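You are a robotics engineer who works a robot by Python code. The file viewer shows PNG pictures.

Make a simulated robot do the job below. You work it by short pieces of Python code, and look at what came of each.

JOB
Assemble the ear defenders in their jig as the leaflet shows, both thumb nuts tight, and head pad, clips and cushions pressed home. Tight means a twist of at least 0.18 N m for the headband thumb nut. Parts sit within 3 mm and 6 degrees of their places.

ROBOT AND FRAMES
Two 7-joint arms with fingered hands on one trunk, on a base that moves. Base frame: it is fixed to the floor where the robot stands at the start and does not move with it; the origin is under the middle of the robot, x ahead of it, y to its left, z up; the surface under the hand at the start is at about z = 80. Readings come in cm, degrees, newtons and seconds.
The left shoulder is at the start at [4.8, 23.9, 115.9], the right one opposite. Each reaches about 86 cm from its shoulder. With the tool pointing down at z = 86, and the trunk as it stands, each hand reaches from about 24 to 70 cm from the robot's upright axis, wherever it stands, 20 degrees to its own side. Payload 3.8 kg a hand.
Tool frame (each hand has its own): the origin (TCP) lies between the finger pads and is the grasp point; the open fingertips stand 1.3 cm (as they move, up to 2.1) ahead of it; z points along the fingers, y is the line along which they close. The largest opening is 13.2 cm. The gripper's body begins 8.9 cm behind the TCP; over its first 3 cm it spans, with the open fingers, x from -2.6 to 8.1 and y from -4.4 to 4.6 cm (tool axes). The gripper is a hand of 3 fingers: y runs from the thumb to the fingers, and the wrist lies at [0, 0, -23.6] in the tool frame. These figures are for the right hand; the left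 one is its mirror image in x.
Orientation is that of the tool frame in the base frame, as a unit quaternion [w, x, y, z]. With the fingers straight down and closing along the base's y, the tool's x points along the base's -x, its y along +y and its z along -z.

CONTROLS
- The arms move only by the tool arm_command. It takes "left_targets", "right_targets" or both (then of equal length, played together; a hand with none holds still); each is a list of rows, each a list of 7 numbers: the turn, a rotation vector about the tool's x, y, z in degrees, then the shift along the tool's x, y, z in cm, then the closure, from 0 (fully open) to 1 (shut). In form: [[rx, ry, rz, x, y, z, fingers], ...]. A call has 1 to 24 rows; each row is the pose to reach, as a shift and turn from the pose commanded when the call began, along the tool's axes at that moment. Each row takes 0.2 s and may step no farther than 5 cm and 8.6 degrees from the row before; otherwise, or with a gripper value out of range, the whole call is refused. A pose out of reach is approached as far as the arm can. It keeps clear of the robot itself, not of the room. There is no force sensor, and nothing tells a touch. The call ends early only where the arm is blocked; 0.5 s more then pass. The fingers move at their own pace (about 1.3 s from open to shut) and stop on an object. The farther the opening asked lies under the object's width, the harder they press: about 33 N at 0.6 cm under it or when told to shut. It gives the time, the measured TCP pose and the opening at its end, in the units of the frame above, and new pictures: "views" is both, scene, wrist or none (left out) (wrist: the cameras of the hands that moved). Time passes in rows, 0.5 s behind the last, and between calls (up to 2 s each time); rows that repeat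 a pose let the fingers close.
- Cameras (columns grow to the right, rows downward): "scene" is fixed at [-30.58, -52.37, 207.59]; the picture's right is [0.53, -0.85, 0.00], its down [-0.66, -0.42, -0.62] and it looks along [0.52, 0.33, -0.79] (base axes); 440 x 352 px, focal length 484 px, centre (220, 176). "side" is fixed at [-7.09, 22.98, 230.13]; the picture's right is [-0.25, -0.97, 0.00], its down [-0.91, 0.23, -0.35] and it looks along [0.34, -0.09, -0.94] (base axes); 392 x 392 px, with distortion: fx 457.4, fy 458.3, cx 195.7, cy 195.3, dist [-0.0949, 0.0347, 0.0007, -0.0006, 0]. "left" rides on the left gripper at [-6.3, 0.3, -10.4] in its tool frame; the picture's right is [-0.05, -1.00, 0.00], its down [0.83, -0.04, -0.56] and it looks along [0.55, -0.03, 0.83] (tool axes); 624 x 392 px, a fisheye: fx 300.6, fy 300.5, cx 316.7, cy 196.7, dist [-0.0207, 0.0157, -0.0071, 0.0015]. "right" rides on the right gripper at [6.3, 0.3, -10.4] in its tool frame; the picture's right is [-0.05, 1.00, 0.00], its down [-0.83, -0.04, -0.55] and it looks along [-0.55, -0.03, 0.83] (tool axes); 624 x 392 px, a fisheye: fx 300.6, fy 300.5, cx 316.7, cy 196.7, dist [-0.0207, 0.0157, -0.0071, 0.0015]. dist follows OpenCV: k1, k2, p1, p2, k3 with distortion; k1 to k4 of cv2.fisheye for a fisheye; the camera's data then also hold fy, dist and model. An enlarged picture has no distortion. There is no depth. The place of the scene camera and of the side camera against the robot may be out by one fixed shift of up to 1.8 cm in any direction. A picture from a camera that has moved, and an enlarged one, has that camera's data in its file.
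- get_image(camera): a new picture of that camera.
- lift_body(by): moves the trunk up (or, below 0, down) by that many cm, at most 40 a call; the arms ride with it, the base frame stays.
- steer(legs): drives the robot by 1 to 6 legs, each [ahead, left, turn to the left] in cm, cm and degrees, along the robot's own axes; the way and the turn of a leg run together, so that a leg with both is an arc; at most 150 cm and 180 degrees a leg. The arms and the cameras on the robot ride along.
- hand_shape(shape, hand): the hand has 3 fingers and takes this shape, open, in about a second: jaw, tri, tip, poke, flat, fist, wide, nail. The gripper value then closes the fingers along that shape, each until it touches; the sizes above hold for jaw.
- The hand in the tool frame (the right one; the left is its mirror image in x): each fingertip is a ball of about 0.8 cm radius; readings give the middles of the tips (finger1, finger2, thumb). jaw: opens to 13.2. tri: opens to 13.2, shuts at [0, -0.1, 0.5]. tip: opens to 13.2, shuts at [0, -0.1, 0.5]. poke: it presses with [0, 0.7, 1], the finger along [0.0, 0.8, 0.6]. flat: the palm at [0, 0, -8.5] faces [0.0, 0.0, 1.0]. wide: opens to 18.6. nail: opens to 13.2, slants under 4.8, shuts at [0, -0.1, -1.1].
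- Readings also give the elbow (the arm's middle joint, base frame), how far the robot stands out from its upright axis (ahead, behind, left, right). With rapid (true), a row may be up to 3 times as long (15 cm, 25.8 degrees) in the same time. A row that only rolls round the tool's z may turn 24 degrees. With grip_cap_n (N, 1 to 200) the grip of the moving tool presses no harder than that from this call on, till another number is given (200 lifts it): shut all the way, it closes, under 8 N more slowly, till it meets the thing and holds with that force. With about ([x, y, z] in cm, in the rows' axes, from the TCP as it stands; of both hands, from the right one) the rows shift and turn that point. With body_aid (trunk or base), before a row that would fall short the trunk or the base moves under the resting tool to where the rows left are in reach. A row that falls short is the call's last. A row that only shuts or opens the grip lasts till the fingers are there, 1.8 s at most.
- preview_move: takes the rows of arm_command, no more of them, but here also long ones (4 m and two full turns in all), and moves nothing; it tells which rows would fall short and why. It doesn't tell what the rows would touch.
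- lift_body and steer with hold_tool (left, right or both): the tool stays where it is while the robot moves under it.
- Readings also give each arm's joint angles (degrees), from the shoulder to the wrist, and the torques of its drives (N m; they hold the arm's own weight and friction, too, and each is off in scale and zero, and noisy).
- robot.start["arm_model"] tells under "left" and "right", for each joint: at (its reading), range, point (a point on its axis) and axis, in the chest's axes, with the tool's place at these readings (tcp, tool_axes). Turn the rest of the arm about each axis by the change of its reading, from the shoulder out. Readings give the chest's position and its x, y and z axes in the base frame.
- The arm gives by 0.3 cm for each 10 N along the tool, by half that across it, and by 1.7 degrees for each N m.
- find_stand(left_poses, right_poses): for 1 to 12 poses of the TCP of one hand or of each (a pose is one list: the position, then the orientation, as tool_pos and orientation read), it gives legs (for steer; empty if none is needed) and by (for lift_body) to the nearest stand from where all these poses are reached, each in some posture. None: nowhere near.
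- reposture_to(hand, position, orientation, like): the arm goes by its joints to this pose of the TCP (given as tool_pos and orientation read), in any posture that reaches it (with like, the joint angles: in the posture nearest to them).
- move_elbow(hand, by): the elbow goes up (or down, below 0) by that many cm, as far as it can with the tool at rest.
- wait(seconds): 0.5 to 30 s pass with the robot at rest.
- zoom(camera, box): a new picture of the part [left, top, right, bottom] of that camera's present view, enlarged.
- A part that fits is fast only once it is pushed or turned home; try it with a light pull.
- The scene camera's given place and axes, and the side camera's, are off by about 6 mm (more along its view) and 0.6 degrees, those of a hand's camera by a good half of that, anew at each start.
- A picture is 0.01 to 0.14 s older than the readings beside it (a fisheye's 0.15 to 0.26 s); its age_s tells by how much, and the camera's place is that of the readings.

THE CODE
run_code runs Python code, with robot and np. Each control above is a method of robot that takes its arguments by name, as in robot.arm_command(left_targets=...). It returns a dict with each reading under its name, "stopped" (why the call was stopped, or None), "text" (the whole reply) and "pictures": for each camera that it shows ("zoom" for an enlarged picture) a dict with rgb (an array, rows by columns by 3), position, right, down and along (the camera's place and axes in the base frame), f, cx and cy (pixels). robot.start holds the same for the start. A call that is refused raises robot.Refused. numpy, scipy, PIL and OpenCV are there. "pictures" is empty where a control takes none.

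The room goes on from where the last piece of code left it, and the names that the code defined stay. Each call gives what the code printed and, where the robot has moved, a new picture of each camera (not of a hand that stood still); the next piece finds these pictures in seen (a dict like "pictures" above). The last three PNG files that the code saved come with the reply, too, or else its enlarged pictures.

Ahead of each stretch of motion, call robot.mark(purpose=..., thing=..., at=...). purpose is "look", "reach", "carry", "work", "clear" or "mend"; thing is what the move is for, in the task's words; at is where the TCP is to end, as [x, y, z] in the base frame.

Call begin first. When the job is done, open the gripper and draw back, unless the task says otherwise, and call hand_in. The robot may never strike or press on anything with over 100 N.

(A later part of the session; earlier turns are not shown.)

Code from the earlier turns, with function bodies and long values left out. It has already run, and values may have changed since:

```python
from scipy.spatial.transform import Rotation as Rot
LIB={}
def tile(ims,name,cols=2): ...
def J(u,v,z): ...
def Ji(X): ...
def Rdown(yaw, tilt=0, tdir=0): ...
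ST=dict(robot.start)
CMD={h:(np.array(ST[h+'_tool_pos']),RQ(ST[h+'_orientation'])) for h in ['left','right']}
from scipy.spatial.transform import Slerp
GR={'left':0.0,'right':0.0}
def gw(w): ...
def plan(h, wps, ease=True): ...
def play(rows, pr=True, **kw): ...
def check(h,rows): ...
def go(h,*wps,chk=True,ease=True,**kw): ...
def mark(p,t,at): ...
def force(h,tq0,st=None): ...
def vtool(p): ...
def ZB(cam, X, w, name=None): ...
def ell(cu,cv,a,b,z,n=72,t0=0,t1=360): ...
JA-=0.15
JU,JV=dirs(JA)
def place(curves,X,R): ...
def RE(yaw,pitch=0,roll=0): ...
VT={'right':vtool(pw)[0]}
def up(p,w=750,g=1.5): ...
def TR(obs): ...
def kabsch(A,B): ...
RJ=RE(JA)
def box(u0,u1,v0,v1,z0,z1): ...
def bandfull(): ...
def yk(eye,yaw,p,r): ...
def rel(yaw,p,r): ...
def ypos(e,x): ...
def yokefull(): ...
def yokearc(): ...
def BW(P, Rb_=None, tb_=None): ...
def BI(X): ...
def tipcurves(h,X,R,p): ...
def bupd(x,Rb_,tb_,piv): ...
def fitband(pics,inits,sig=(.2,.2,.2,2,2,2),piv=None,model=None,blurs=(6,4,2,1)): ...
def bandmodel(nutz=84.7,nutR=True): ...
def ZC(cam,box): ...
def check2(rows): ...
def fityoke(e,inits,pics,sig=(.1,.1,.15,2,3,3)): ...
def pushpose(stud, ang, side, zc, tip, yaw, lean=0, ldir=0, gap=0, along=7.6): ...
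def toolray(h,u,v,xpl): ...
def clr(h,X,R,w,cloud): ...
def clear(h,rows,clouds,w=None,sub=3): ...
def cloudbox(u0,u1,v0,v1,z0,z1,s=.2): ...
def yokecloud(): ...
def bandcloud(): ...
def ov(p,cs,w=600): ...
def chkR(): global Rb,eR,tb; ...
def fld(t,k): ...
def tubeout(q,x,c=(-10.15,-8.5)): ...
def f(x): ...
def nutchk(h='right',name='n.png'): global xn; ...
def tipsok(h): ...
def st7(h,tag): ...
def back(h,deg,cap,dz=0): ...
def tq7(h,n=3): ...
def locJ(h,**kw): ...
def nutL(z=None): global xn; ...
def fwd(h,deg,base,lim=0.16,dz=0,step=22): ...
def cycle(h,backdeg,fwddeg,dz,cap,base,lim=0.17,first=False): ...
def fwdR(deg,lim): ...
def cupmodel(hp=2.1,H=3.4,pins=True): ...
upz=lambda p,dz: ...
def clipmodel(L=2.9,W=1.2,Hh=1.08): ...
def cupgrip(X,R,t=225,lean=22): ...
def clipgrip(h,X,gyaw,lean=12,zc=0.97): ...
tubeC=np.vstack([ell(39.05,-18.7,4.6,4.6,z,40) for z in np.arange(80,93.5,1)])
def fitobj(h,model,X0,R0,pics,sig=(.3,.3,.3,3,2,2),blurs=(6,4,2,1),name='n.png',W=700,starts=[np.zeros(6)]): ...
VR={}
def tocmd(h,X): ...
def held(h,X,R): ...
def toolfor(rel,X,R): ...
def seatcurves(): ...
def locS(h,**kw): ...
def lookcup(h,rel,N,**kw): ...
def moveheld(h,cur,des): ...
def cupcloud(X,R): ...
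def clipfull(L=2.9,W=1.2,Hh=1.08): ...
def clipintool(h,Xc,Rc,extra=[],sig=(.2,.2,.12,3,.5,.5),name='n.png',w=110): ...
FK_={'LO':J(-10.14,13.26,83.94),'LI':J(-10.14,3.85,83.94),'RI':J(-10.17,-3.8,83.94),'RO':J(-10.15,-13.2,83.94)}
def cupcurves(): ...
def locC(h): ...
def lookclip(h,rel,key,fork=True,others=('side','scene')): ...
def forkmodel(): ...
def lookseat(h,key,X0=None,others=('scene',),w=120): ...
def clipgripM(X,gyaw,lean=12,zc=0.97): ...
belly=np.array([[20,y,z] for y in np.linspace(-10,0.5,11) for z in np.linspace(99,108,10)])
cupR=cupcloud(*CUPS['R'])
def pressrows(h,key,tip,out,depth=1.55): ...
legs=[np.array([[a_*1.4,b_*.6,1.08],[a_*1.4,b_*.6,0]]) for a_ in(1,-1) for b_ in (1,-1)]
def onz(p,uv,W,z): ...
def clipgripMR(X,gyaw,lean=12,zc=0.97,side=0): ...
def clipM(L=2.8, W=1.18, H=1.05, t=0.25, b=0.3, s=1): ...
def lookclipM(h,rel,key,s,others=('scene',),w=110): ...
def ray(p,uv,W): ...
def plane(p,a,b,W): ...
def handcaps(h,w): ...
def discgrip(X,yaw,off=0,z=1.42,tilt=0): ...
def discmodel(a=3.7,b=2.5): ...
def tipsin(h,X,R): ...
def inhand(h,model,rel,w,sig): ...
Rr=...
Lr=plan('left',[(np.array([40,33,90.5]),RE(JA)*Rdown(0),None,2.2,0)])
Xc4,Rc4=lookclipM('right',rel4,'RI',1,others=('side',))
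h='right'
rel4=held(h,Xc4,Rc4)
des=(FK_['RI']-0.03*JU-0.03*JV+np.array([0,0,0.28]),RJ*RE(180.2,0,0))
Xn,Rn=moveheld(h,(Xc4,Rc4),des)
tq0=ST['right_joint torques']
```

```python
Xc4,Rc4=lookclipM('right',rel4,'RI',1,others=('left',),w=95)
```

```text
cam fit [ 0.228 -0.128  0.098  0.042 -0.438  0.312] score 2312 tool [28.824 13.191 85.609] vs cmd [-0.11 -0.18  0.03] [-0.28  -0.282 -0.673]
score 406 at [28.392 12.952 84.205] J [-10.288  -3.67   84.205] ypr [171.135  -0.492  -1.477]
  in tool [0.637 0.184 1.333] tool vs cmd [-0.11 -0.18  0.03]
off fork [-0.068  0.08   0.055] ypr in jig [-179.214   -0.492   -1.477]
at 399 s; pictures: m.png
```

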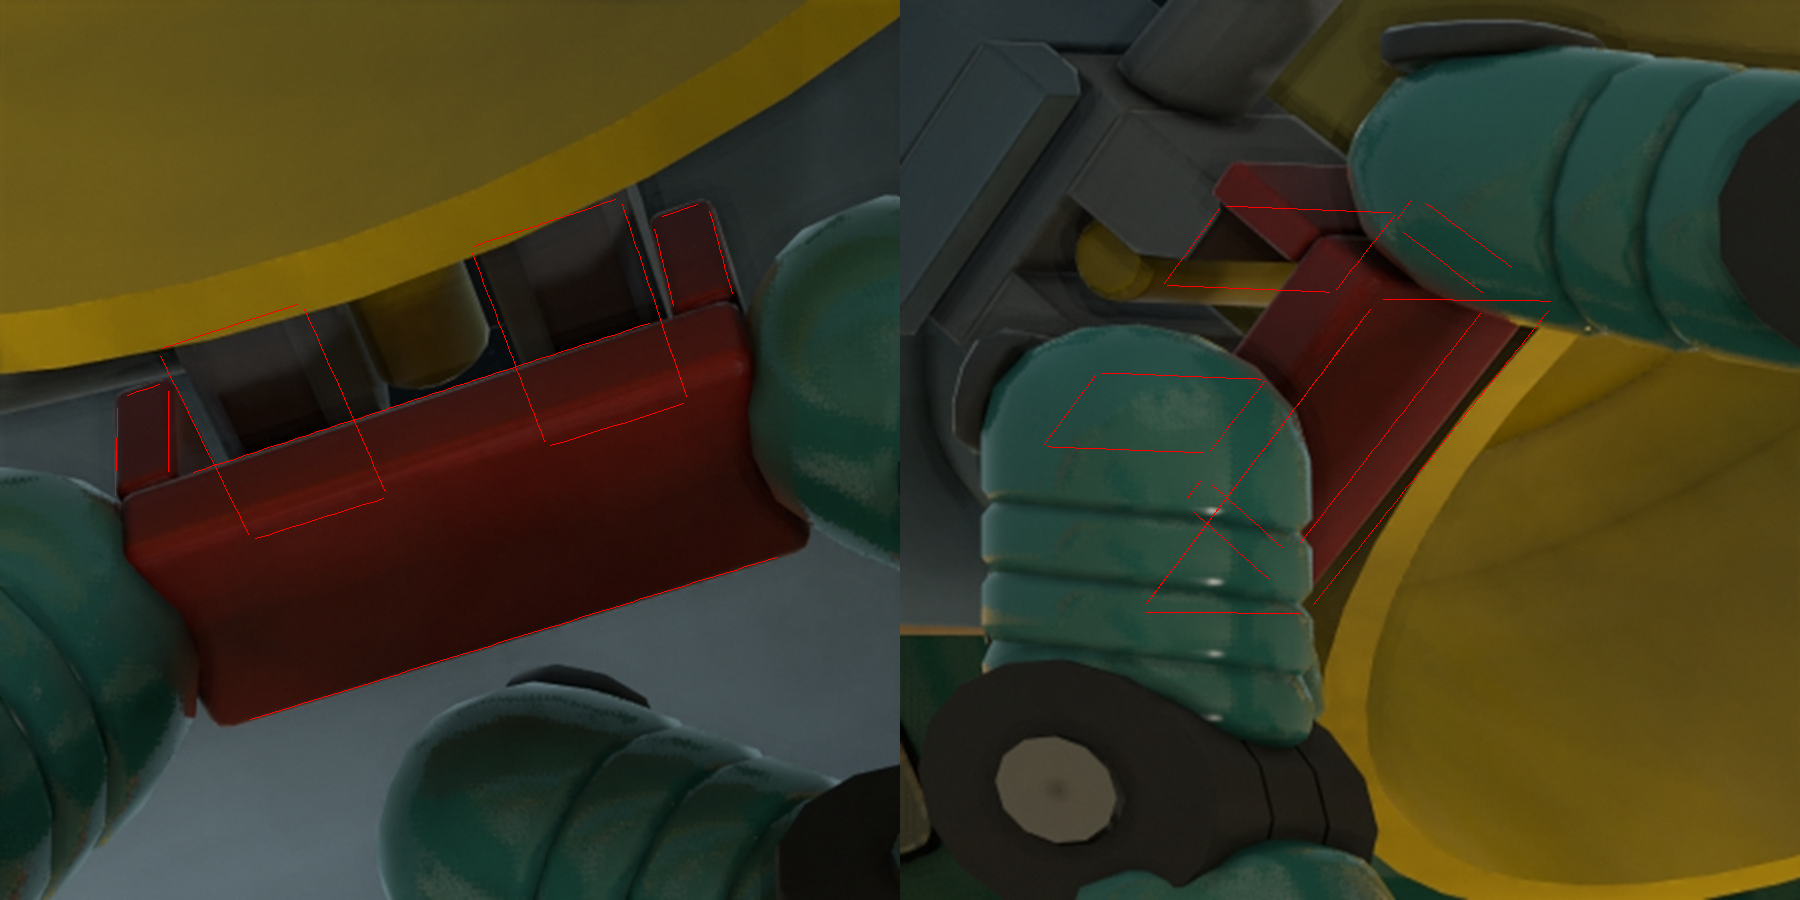

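```python
h='right'; X0,R0=CMD[h]; tq0=ST['right_joint torques']
Xneu=X0-0.07*JV+0.02*JU+[0,0,-0.72]
r=go(h,(X0-0.07*JV+0.02*JU+[0,0,-0.15],None,None,0.2,0),(Xneu,None,None,0.22,0),ease=False); f=force(h,tq0); print(f)
if abs(f[2])<6 and np.abs(np.array(ST['right_fingertips'])[[0,2],2]-[0.46,0.37]).max()<0.15:
    ax=R0.apply([0,0,1]); d=0.5*ax+0.5*np.array([0,0,-1.]); mark('work','press clip 4 home',Xneu-[0,0,0.3])
    r=play({h:[(Xneu+d*k,R0,1.0) for k in (0.02,0.1,0.3,0.55,0.8,1.05,1.3)]},grip_cap_n=24); print(force(h,tq0))
```

```text
4 rows; every row is in reach
t=400.4 right at [28.92 13.23 84.76] d=[-0.022 -0.068 -0.099] dR=[-0.148 -0.157 -0.141] w=1.76 elbow=[37.16, -19.21, 114.44] v=-33.9
   q=[105.0, 10.6, -86.3, 100.8, 80.0, -68.2, -40.9] tq=[14.29, 3.47, 4.79, 0.78, 0.11, 0.28, -0.12]
   tips=[[1.2, 2.12, 0.44], [-1.22, 0.56, 0.47], [-0.03, -1.98, 0.37]]
[ 0.81   0.191 -0.309  0.037  0.044 -0.094]
t=402.1 right at [29.06 13.3  84.45] d=[ 0.118 -0.123  0.879] dR=[-0.063 -0.491 -0.332] w=1.74 elbow=[37.01, -19.21, 114.46] v=-33.9
   q=[104.7, 10.2, -86.6, 100.0, 79.5, -68.1, -41.2] tq=[7.98, -0.3, -0.81, 1.99, 0.47, 1.38, 0.0]
   tips=[[1.13, 2.33, 0.51], [-1.21, -0.72, -0.16], [-0.04, -1.56, 0.24]]
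[ 4.155 -6.4   21.583 -0.235  0.083  0.023]
at 402 s; pictures: scene, right, side
```

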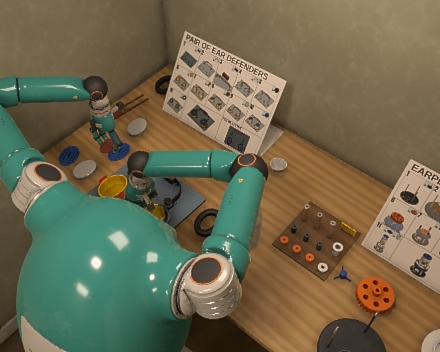

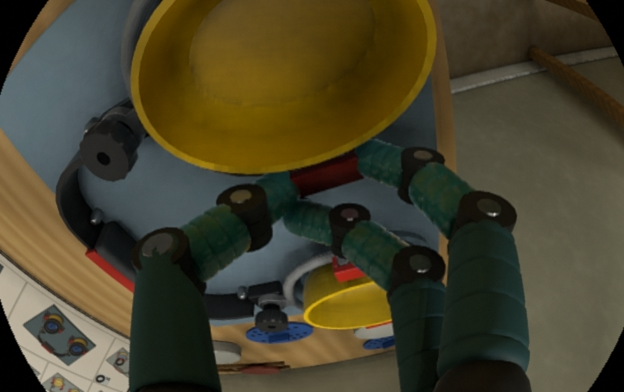

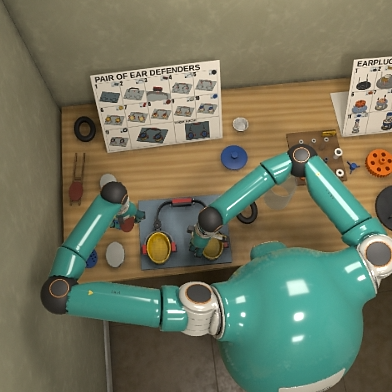

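```python
lA=ZB('left',FK_['RI']+[0,0,0],50); b=ZB('right',FK_['RI']+[0,0,.3],110); tile([up(lA,900,1.8),up(b,900,1.6)],'n.png',2)
```

```text
at 402 s; pictures: n.png
```

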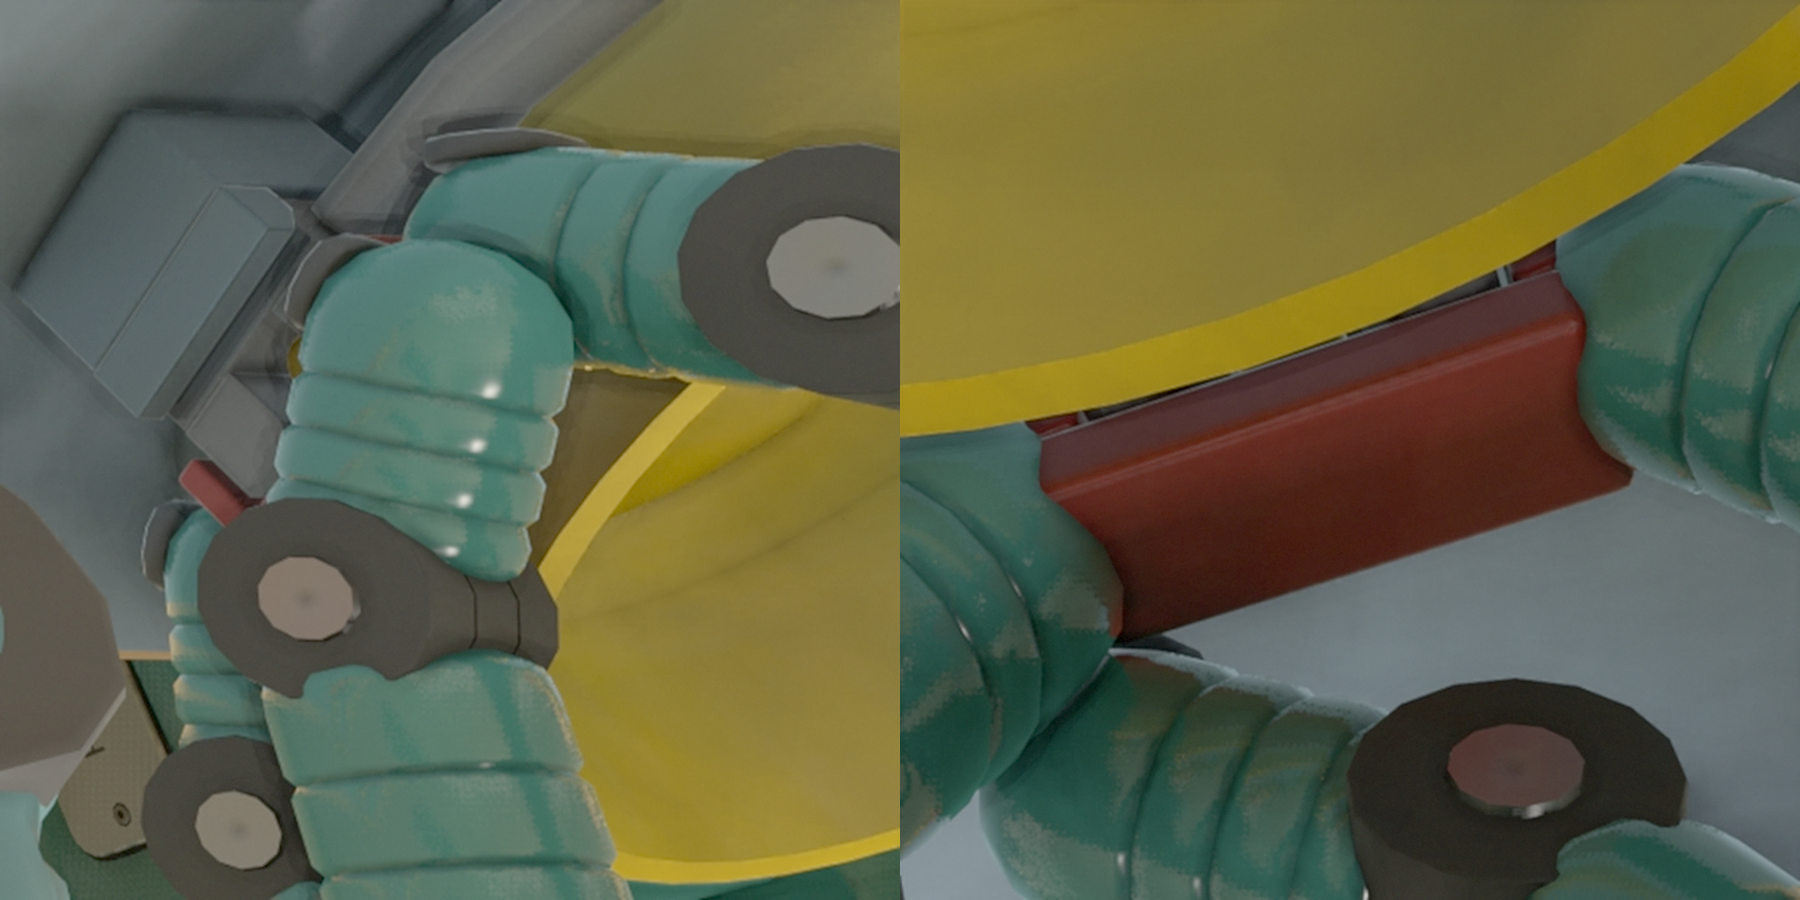

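```python
h='right'; lA2=ZB('left',FK_['RI']+[0,-3,0],110); cA=ZB('scene',FK_['RO'],30)
Xq=np.array([29.0,13.32,85.17]); Xs=CMD[h][0].copy()
mark('work','try clip 4 with a light pull',Xq)
r=play({h:[(Xs+(Xq-Xs)*k,R0,1.0) for k in (0.3,0.6,0.8,0.92,1.0)]}); print(force(h,tq0))
```

```text
t=403.4 right at [29.12 13.2  84.93] d=[ 0.12 -0.12 -0.24] dR=[-0.253 -0.212 -0.208] w=1.66 elbow=[37.27, -19.34, 114.47] v=-34.0
   q=[105.0, 10.8, -86.0, 100.6, 80.2, -68.6, -41.2] tq=[15.8, 2.59, 6.75, 2.44, 0.62, 0.82, -0.02]
   tips=[[1.13, 2.33, 0.51], [-1.21, -0.72, -0.16], [-0.04, -1.56, 0.24]]
[ 4.132  0.481 -6.597 -0.021  0.118  0.013]
at 403 s; pictures: scene, right, side, 2291_zoom.png, 2293_zoom.png
```

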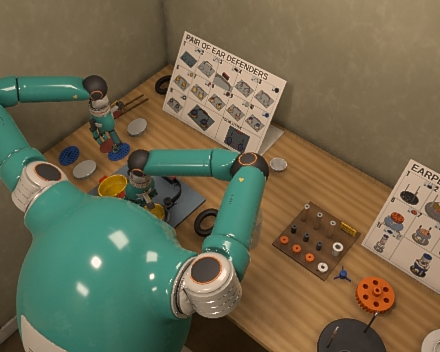

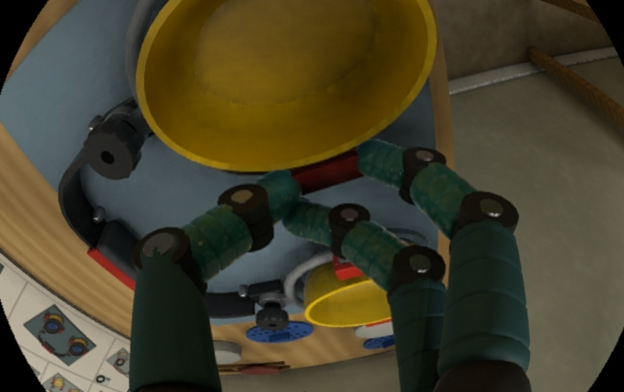

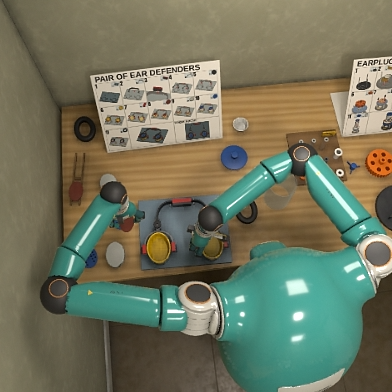

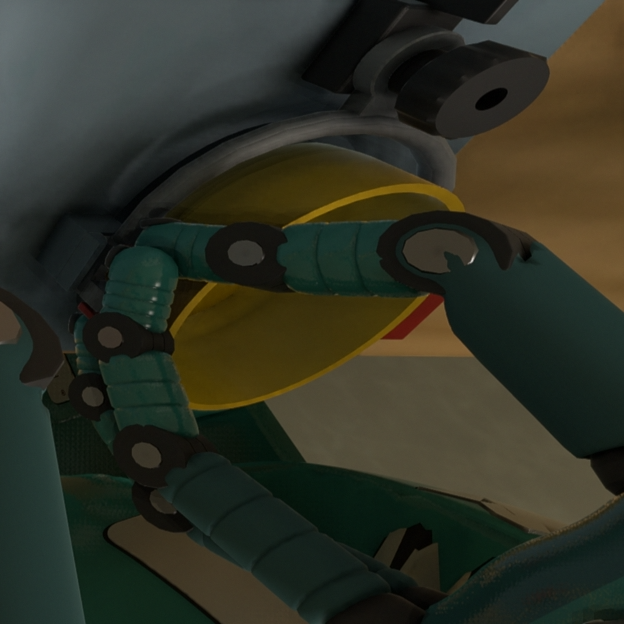

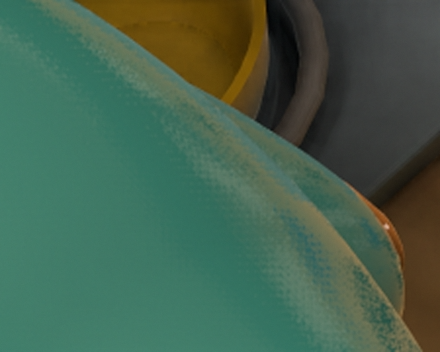

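```python
lB=ZB('left',FK_['RI']+[0,0,0],50); cB=ZB('scene',FK_['RO'],30); tile([up(lA,700,1.8),up(lB,700,1.8),up(cA,700),up(cB,700)],'n.png',2)
```

```text
at 403 s; pictures: n.png
```

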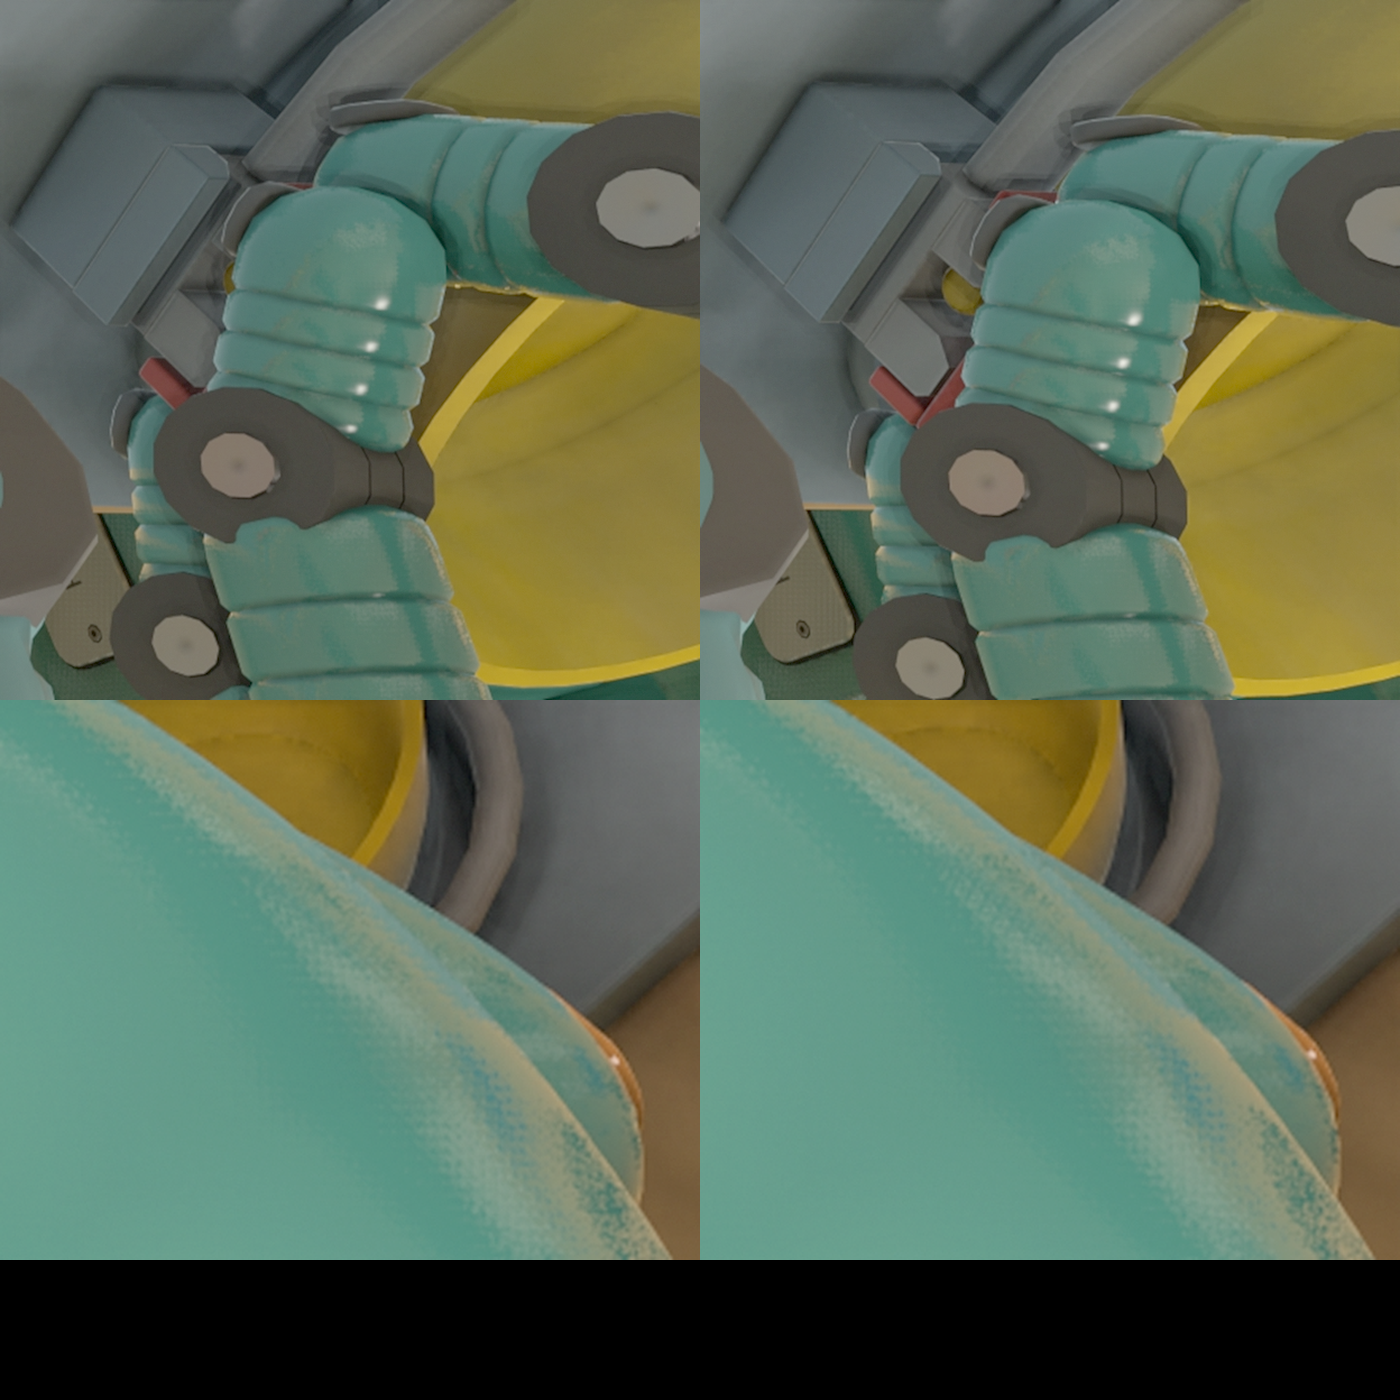

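```python
pA=[LIB['side_cushA'],LIB['scene_cushA'],ZB('side',[82,42.5,81],40),ZB('scene',[82,42.5,81],36)]
for k,q in zip(('side','scene'),pA): q['cam']=k
tile([up(q,480,2.0) for q in pA],'n.png',4)
s=ZC('side',[100,125,124,149]); c=ZC('scene',[162,92,190,118]); s2=ZC('side',[176,98,204,126]); s3=ZC('side',[196,96,222,122])
tile([up(q,650,1.2) for q in (s,c,s2,s3)],'m.png',2)
```

```text
at 403 s; pictures: n.png, m.png
```

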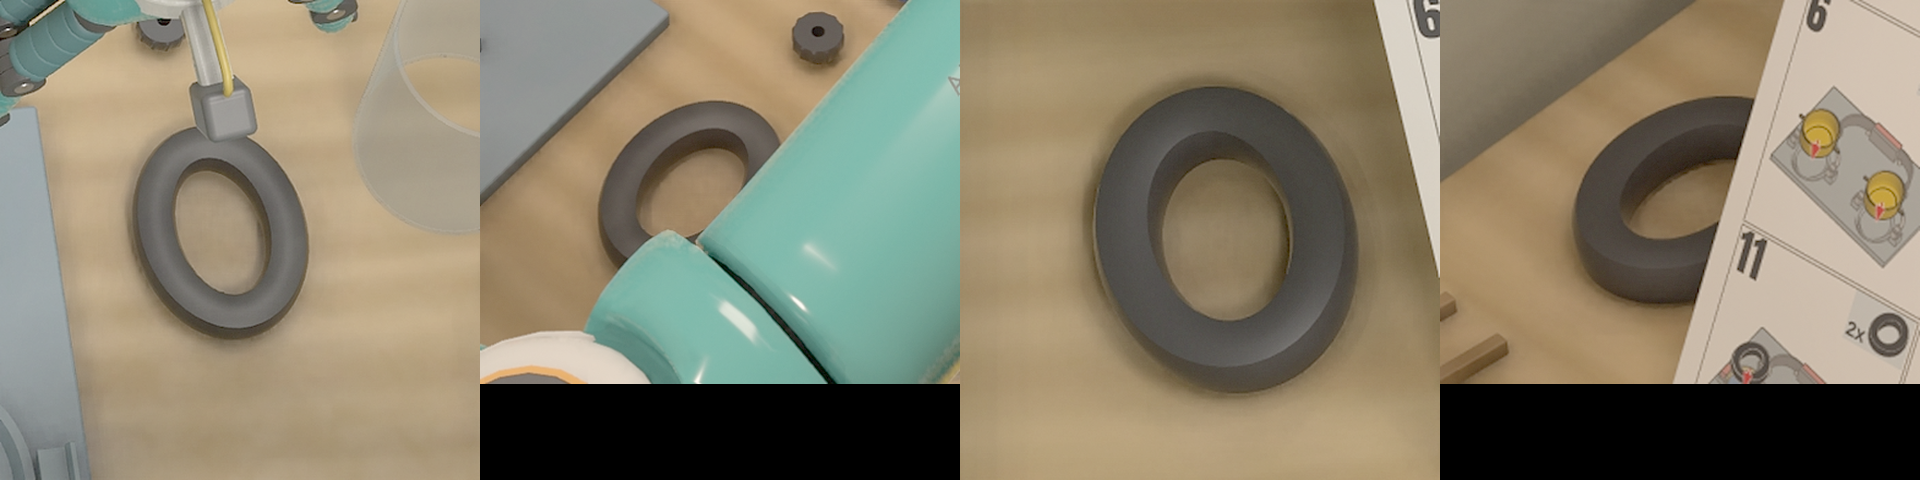

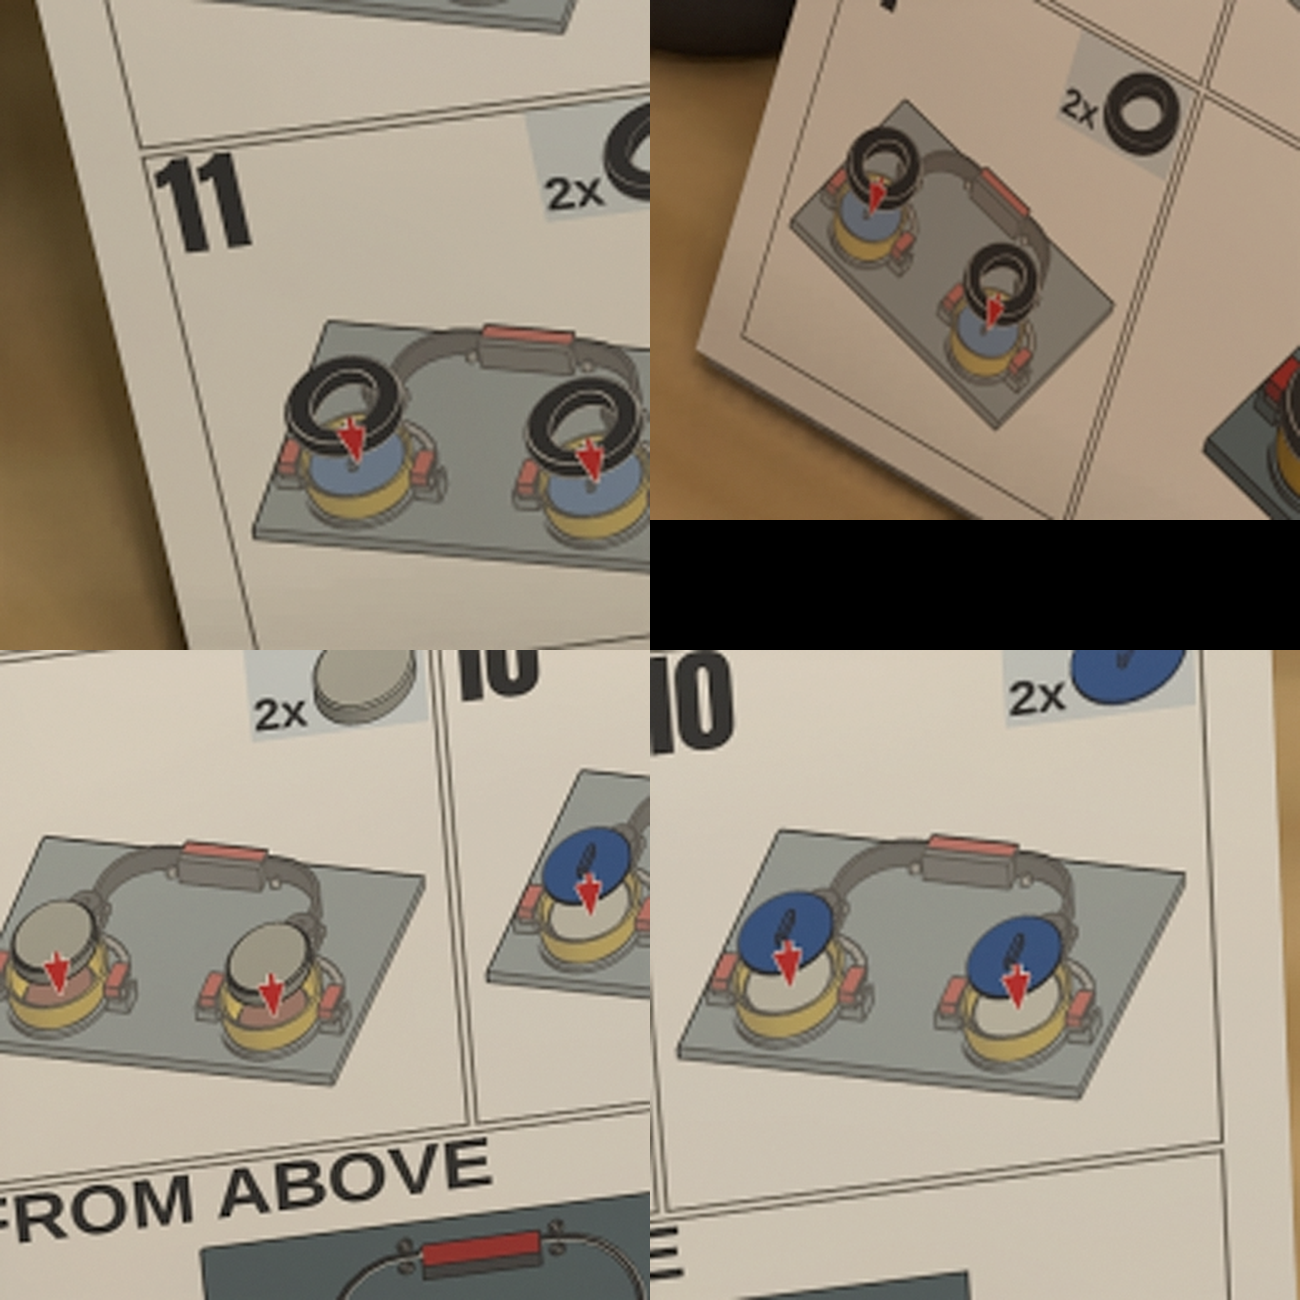

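```python
h='right'; X0,R0=CMD[h]; Xs=np.array([29.02,13.3,84.68]); g=gw(4.2)
R1=[(X0+(Xs-X0)*k,R0,1.0) for k in (0.4,0.8,1.0)]+[(Xs,R0,g)]
Rpark=Rdown(-90); sl=Slerp([0,1],Rot.concatenate([R0,Rpark]))
sv=CMD[h],GR[h]; CMD[h]=(Xs,R0); GR[h]=g
R2_=plan(h,[(Xs+[0,0.3,3.2],None,g,1.4,1.2),(Xs+[2.5,-5,8.5],sl(0.25),gw(7),3,4),(np.array([37.5,-6,96.5]),Rpark,gw(11.6),4,0)])
clear(h,R2_,{'tube':tubeC,'cupR':cupR,'belly':belly}); CMD[h],GR[h]=sv
relD=(np.array([-0.04,0,0.53]),CMD['left'][1].inv()*RE(JA+0.7))
CL_=J(-10.2,8.65,84.8); CR_=J(-10.2,-8.56,84.8)
Xd,Rd=toolfor(relD,CL_+[0,0,2.0],RE(JA+0.4)); print(Xd)
XL,RL=CMD['left']; Lr=[(XL,RL,1.0)]*6+plan('left',[(Xd+[0.5,0.5,1.8],Rd,None,2,1.2),(Xd,None,None,0.7,0)])
print(len(R2_),len(Lr)); check('right',R1+R2_); check('left',Lr)
```

```text
{'tube': (np.float64(7.73), 'cap', 5, 'row', 22.0), 'cupR': (np.float64(0.71), 'cap', 10, 'row', 0.3), 'belly': (np.float64(3.48), 'cap', 16, 'row', 7.7)}
[30.505 25.09  87.33 ]
22 16
26 rows; every row is in reach
16 rows; every row is in reach
at 403 s; pictures: scene, side
```

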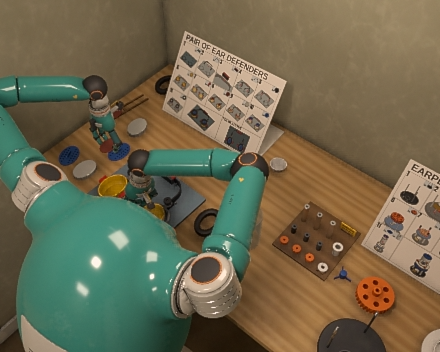

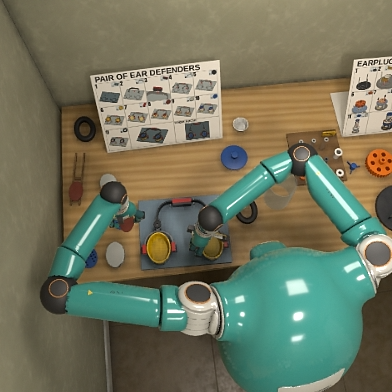

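```python
mark('clear','clip 4',Xs+[0,0.3,3.2]); r=play({'right':R1},pr=False)
Lr=[(XL,RL,1.0)]*4+Lr; mark('carry','disc into the left cup',Xd-[0,0,0.9])
if check2({'left':Lr,'right':R2_}): r=play({'left':Lr,'right':R2_})
```

```text
22 rows; ['every row is in reach']
t=410.1 left at [30.42 25.07 87.26] d=[-0.085 -0.02  -0.07 ] dR=[0.02  0.228 0.081] w=4.31 elbow=[15.85, 49.79, 119.72] v=30.5
   q=[67.6, 95.3, -64.8, 141.6, -96.3, 73.6, -34.8] tq=[6.92, 7.61, 5.15, 0.33, 0.05, 0.02, -0.17]
   tips=[[-1.19, 2.97, 0.5], [1.19, 3.02, 0.46], [-0.03, -3.14, 0.38]]
t=410.1 right at [37.31 -6.08 96.49] d=[-0.19 -0.08 -0.01] dR=[-0.081 -0.081  0.162] w=11.65 elbow=[37.23, -35.95, 122.87] v=-50.4
   q=[109.9, 43.2, -78.3, 115.0, 98.9, -84.1, 94.9] tq=[15.67, 5.03, 4.99, 0.32, 0.18, 0.1, 0.0]
   tips=[[1.24, 6.55, 0.54], [-1.22, 6.44, 0.45], [-0.06, -6.83, 0.45]]
at 410 s; pictures: scene, right, left, side
```

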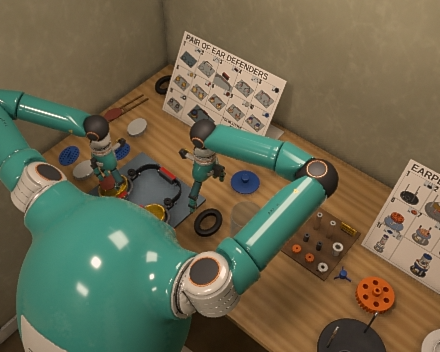

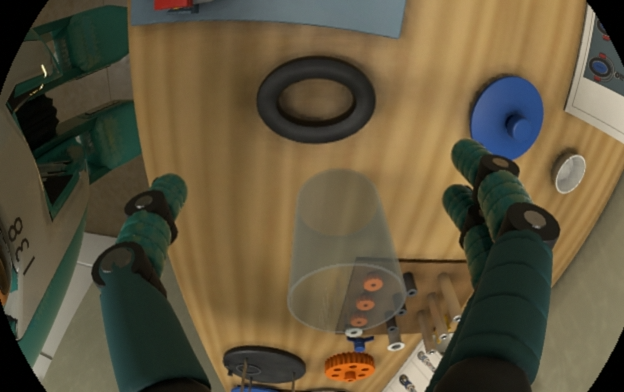

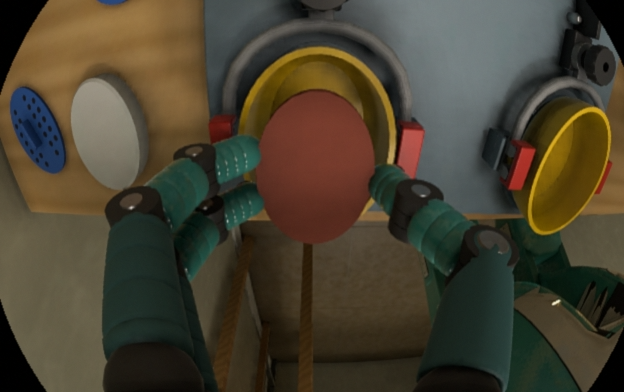

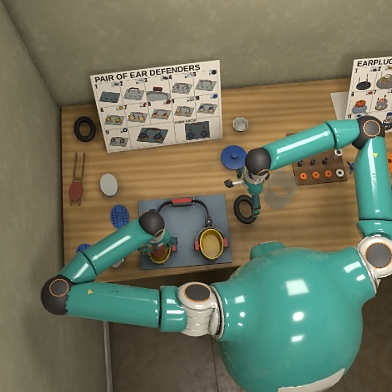

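```python
def lookpart(h,model,rel,C,others=('scene',),w=230,sig=(.15,.15,.1,2,2,2),wo=36,dz=0.0):
    ps=locC(h); VR[h]=vtool(ps[0])[1]; X=VT[h]+VR[h].apply(rel[0]); R=VR[h]*rel[1]
    p=ZB(h,X,w); ex=[ZB(c,X-[0,0,1],wo if c in('side','scene') else 110) for c in others]
    X,R=fitobj(h,model,X,R,[p],sig=sig,name=None,blurs=(4,2,1))
    print('off cup',Ji(X)-Ji(C),'ypr in jig',(RJ.inv()*R).as_euler('ZYX',degrees=True)); print('tips J-cup',[np.round(Ji(VT[h]+VR[h].apply(t))-Ji(C),2) for t in ST[h+'_fingertips']])
    tile([ov(q,place(model,X,R)+cupcurves(),950 if len(ex)<2 else 650) for q in [p]+ex],'m.png',3 if len(ex)>1 else 2); return X,R
Xd_,Rd_=lookpart('left',discmodel(),relD,CL_)
cl=[c_ for k in FK_ for c_ in place(clipfull(2.8)+legs,FK_[k]-[0,0,0.73],RJ)]
s=ZB('side',CR_,44); q=ZB('right',[37.2,-6.8,81],200); q2=ZB('right',CR_,130); tile([ov(s,cl+cupcurves(),650),up(q,650,2),up(q2,650)],'n.png',3)
```

```text
cam fit [-0.25   0.331  0.317  0.616  0.393 -0.113] score 2820 tool [30.253 25.18  87.34 ] vs cmd [-0.251  0.089  0.01 ] [-0.384 -0.328  0.273]
score 296 at [30.313 25.154 86.799] J [-10.439   8.681  86.799] ypr [-8.753  0.192  0.531]
  in tool [-0.06  -0.012  0.541] tool vs cmd [-0.251  0.089  0.01 ]
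off cup [-0.239  0.031  1.999] ypr in jig [0.898 0.192 0.531]
tips J-cup [array([0.89, 3.01, 2.03]), array([-1.49,  3.06,  2.05]), array([-0.27, -3.1 ,  2.18])]
at 410 s; pictures: m.png, n.png
```

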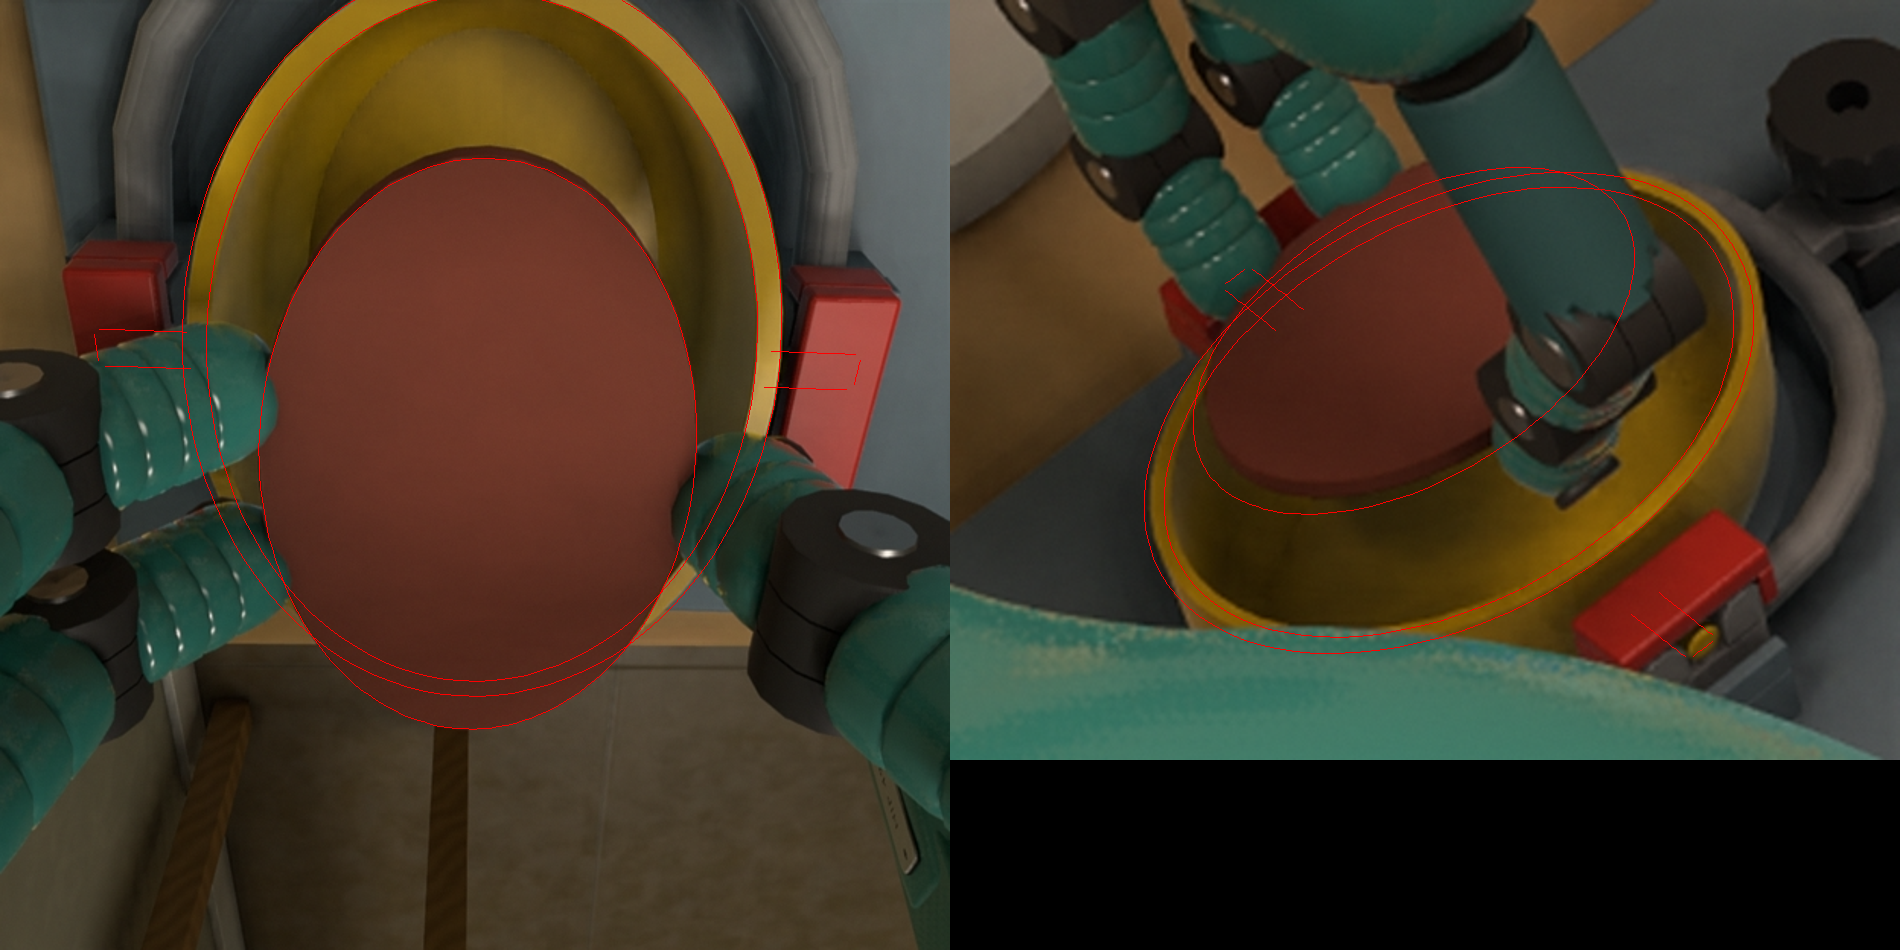

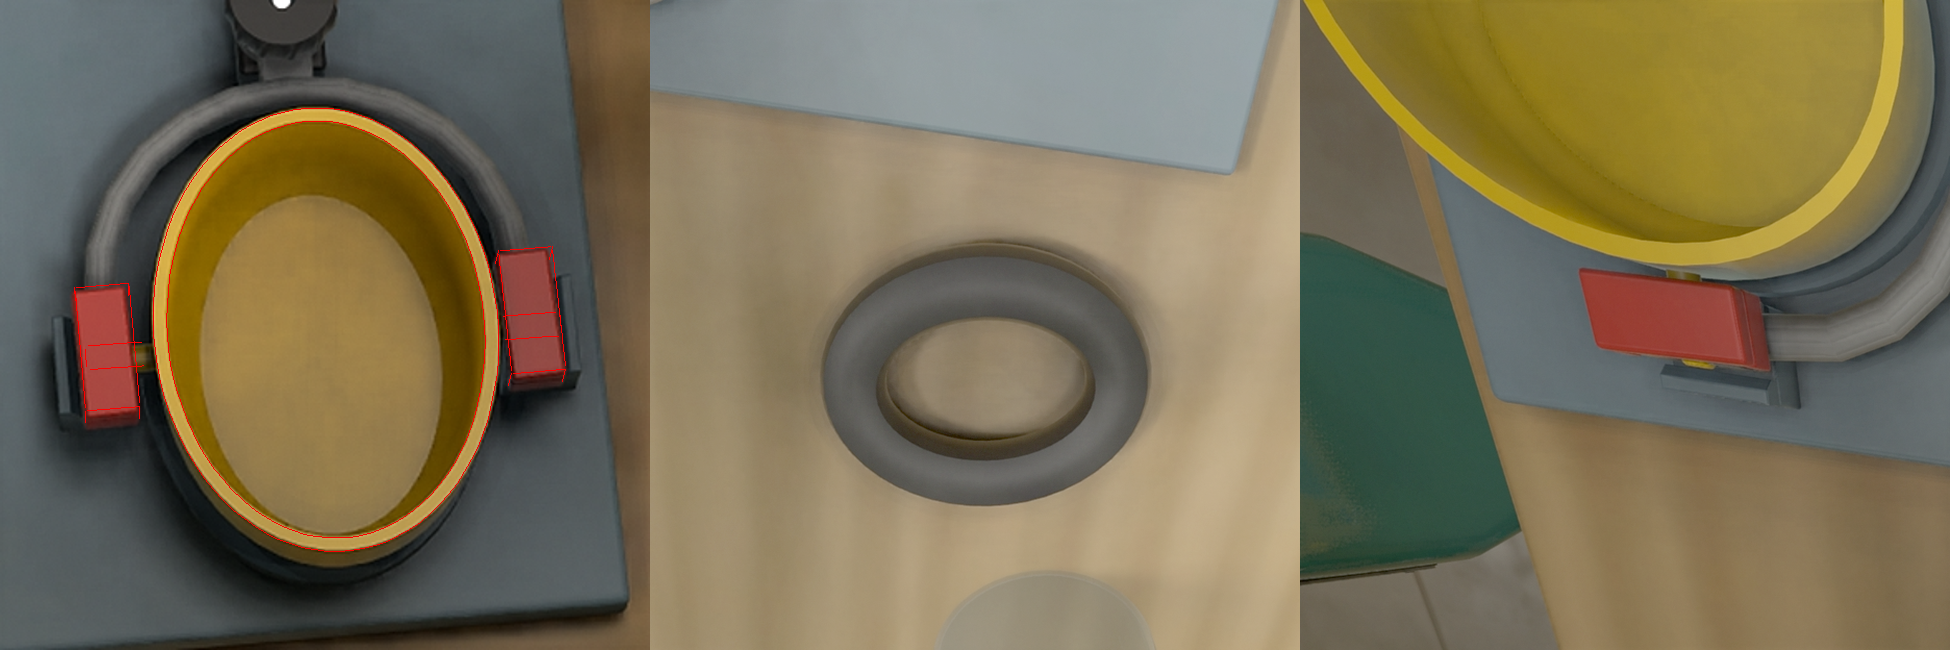

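```python
h='left'; X0,R0=CMD[h]; Xn=X0+0.12*JU-0.02*JV+[0,0,-0.95]; tq0=ST['left_joint torques']
rows=plan(h,[(Xn,RE(-0.4)*R0,1.0,0.3,0)],ease=False); rows+=[rows[-1]]+[(Xn,rows[-1][1],gw(6.2))]
r=play({h:rows}); print(force(h,tq0))
```

```text
t=412.2 left at [30.5  25.1  86.53] d=[-0.12   0.049  0.15 ] dR=[ 0.021  0.228 -0.09 ] w=6.09 elbow=[16.33, 49.83, 119.12] v=30.7
   q=[66.7, 94.5, -65.4, 141.2, -97.9, 73.1, -35.0] tq=[6.79, 7.5, 4.95, 0.55, 0.02, -0.05, -0.15]
   tips=[[-1.24, 3.94, 0.56], [1.22, 3.81, 0.54], [0.01, -3.93, 0.38]]
[ 0.042  0.304  0.868 -0.02   0.058 -0.016]
at 412 s; pictures: scene, left, side
```

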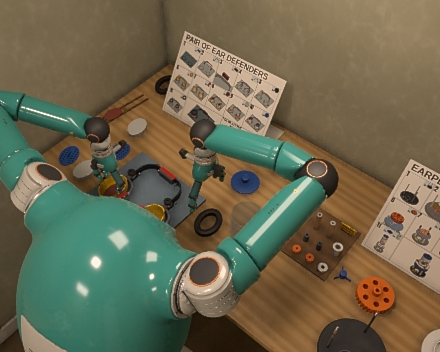

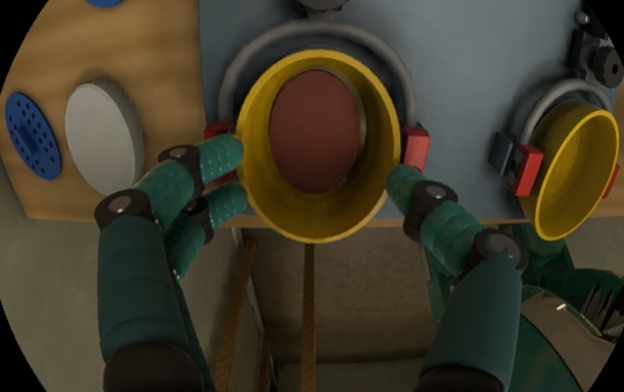

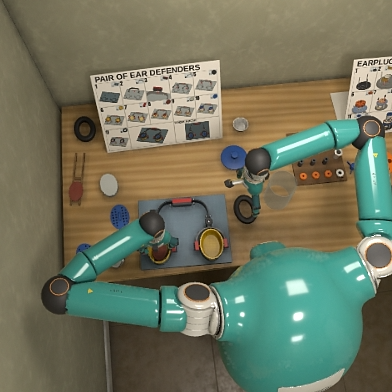

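```python
def discmodel(a=3.6,b=2.42): return [ell(0,0,a,b,0,140)]
def lookin(h,model,C,z,others=('scene',),w=220,sig=(.2,.2,.15,3,3,3)):
    ps=locC(h); X=np.r_[C[:2],z]; p=ZB(h,X+[0,0,1],w); ex=[ZB(c,X+[0,0,1],40 if c in('side','scene') else 110) for c in others]
    X,R=fitobj(h,model,X,RJ,[p],sig=sig,name=None,blurs=(6,4,2,1))
    print('off cup',Ji(X)-Ji(C),'ypr in jig',(RJ.inv()*R).as_euler('ZYX',degrees=True))
    tile([ov(q,place(model,X,R),650) for q in [p]+ex]+[up(p,650,1.6)],'m.png',3); return X,R
Xd_,Rd_=lookin('left',discmodel(),CL_,82.15)
```

```text
cam fit [-0.213  0.196  0.246  0.132  0.17  -0.051] score 2375 tool [30.332 25.213 86.624] vs cmd [-0.287  0.163  0.244] [-0.14   0.101  0.014]
score 310 at [30.625 25.183 82.211] J [-10.137   8.761  82.211] ypr [-9.356  0.278 -0.929]
  in tool [-0.299  0.035  4.412] tool vs cmd [-0.287  0.163  0.244]
off cup [ 0.063  0.111 -2.589] ypr in jig [ 0.295  0.278 -0.929]
at 412 s; pictures: m.png
```

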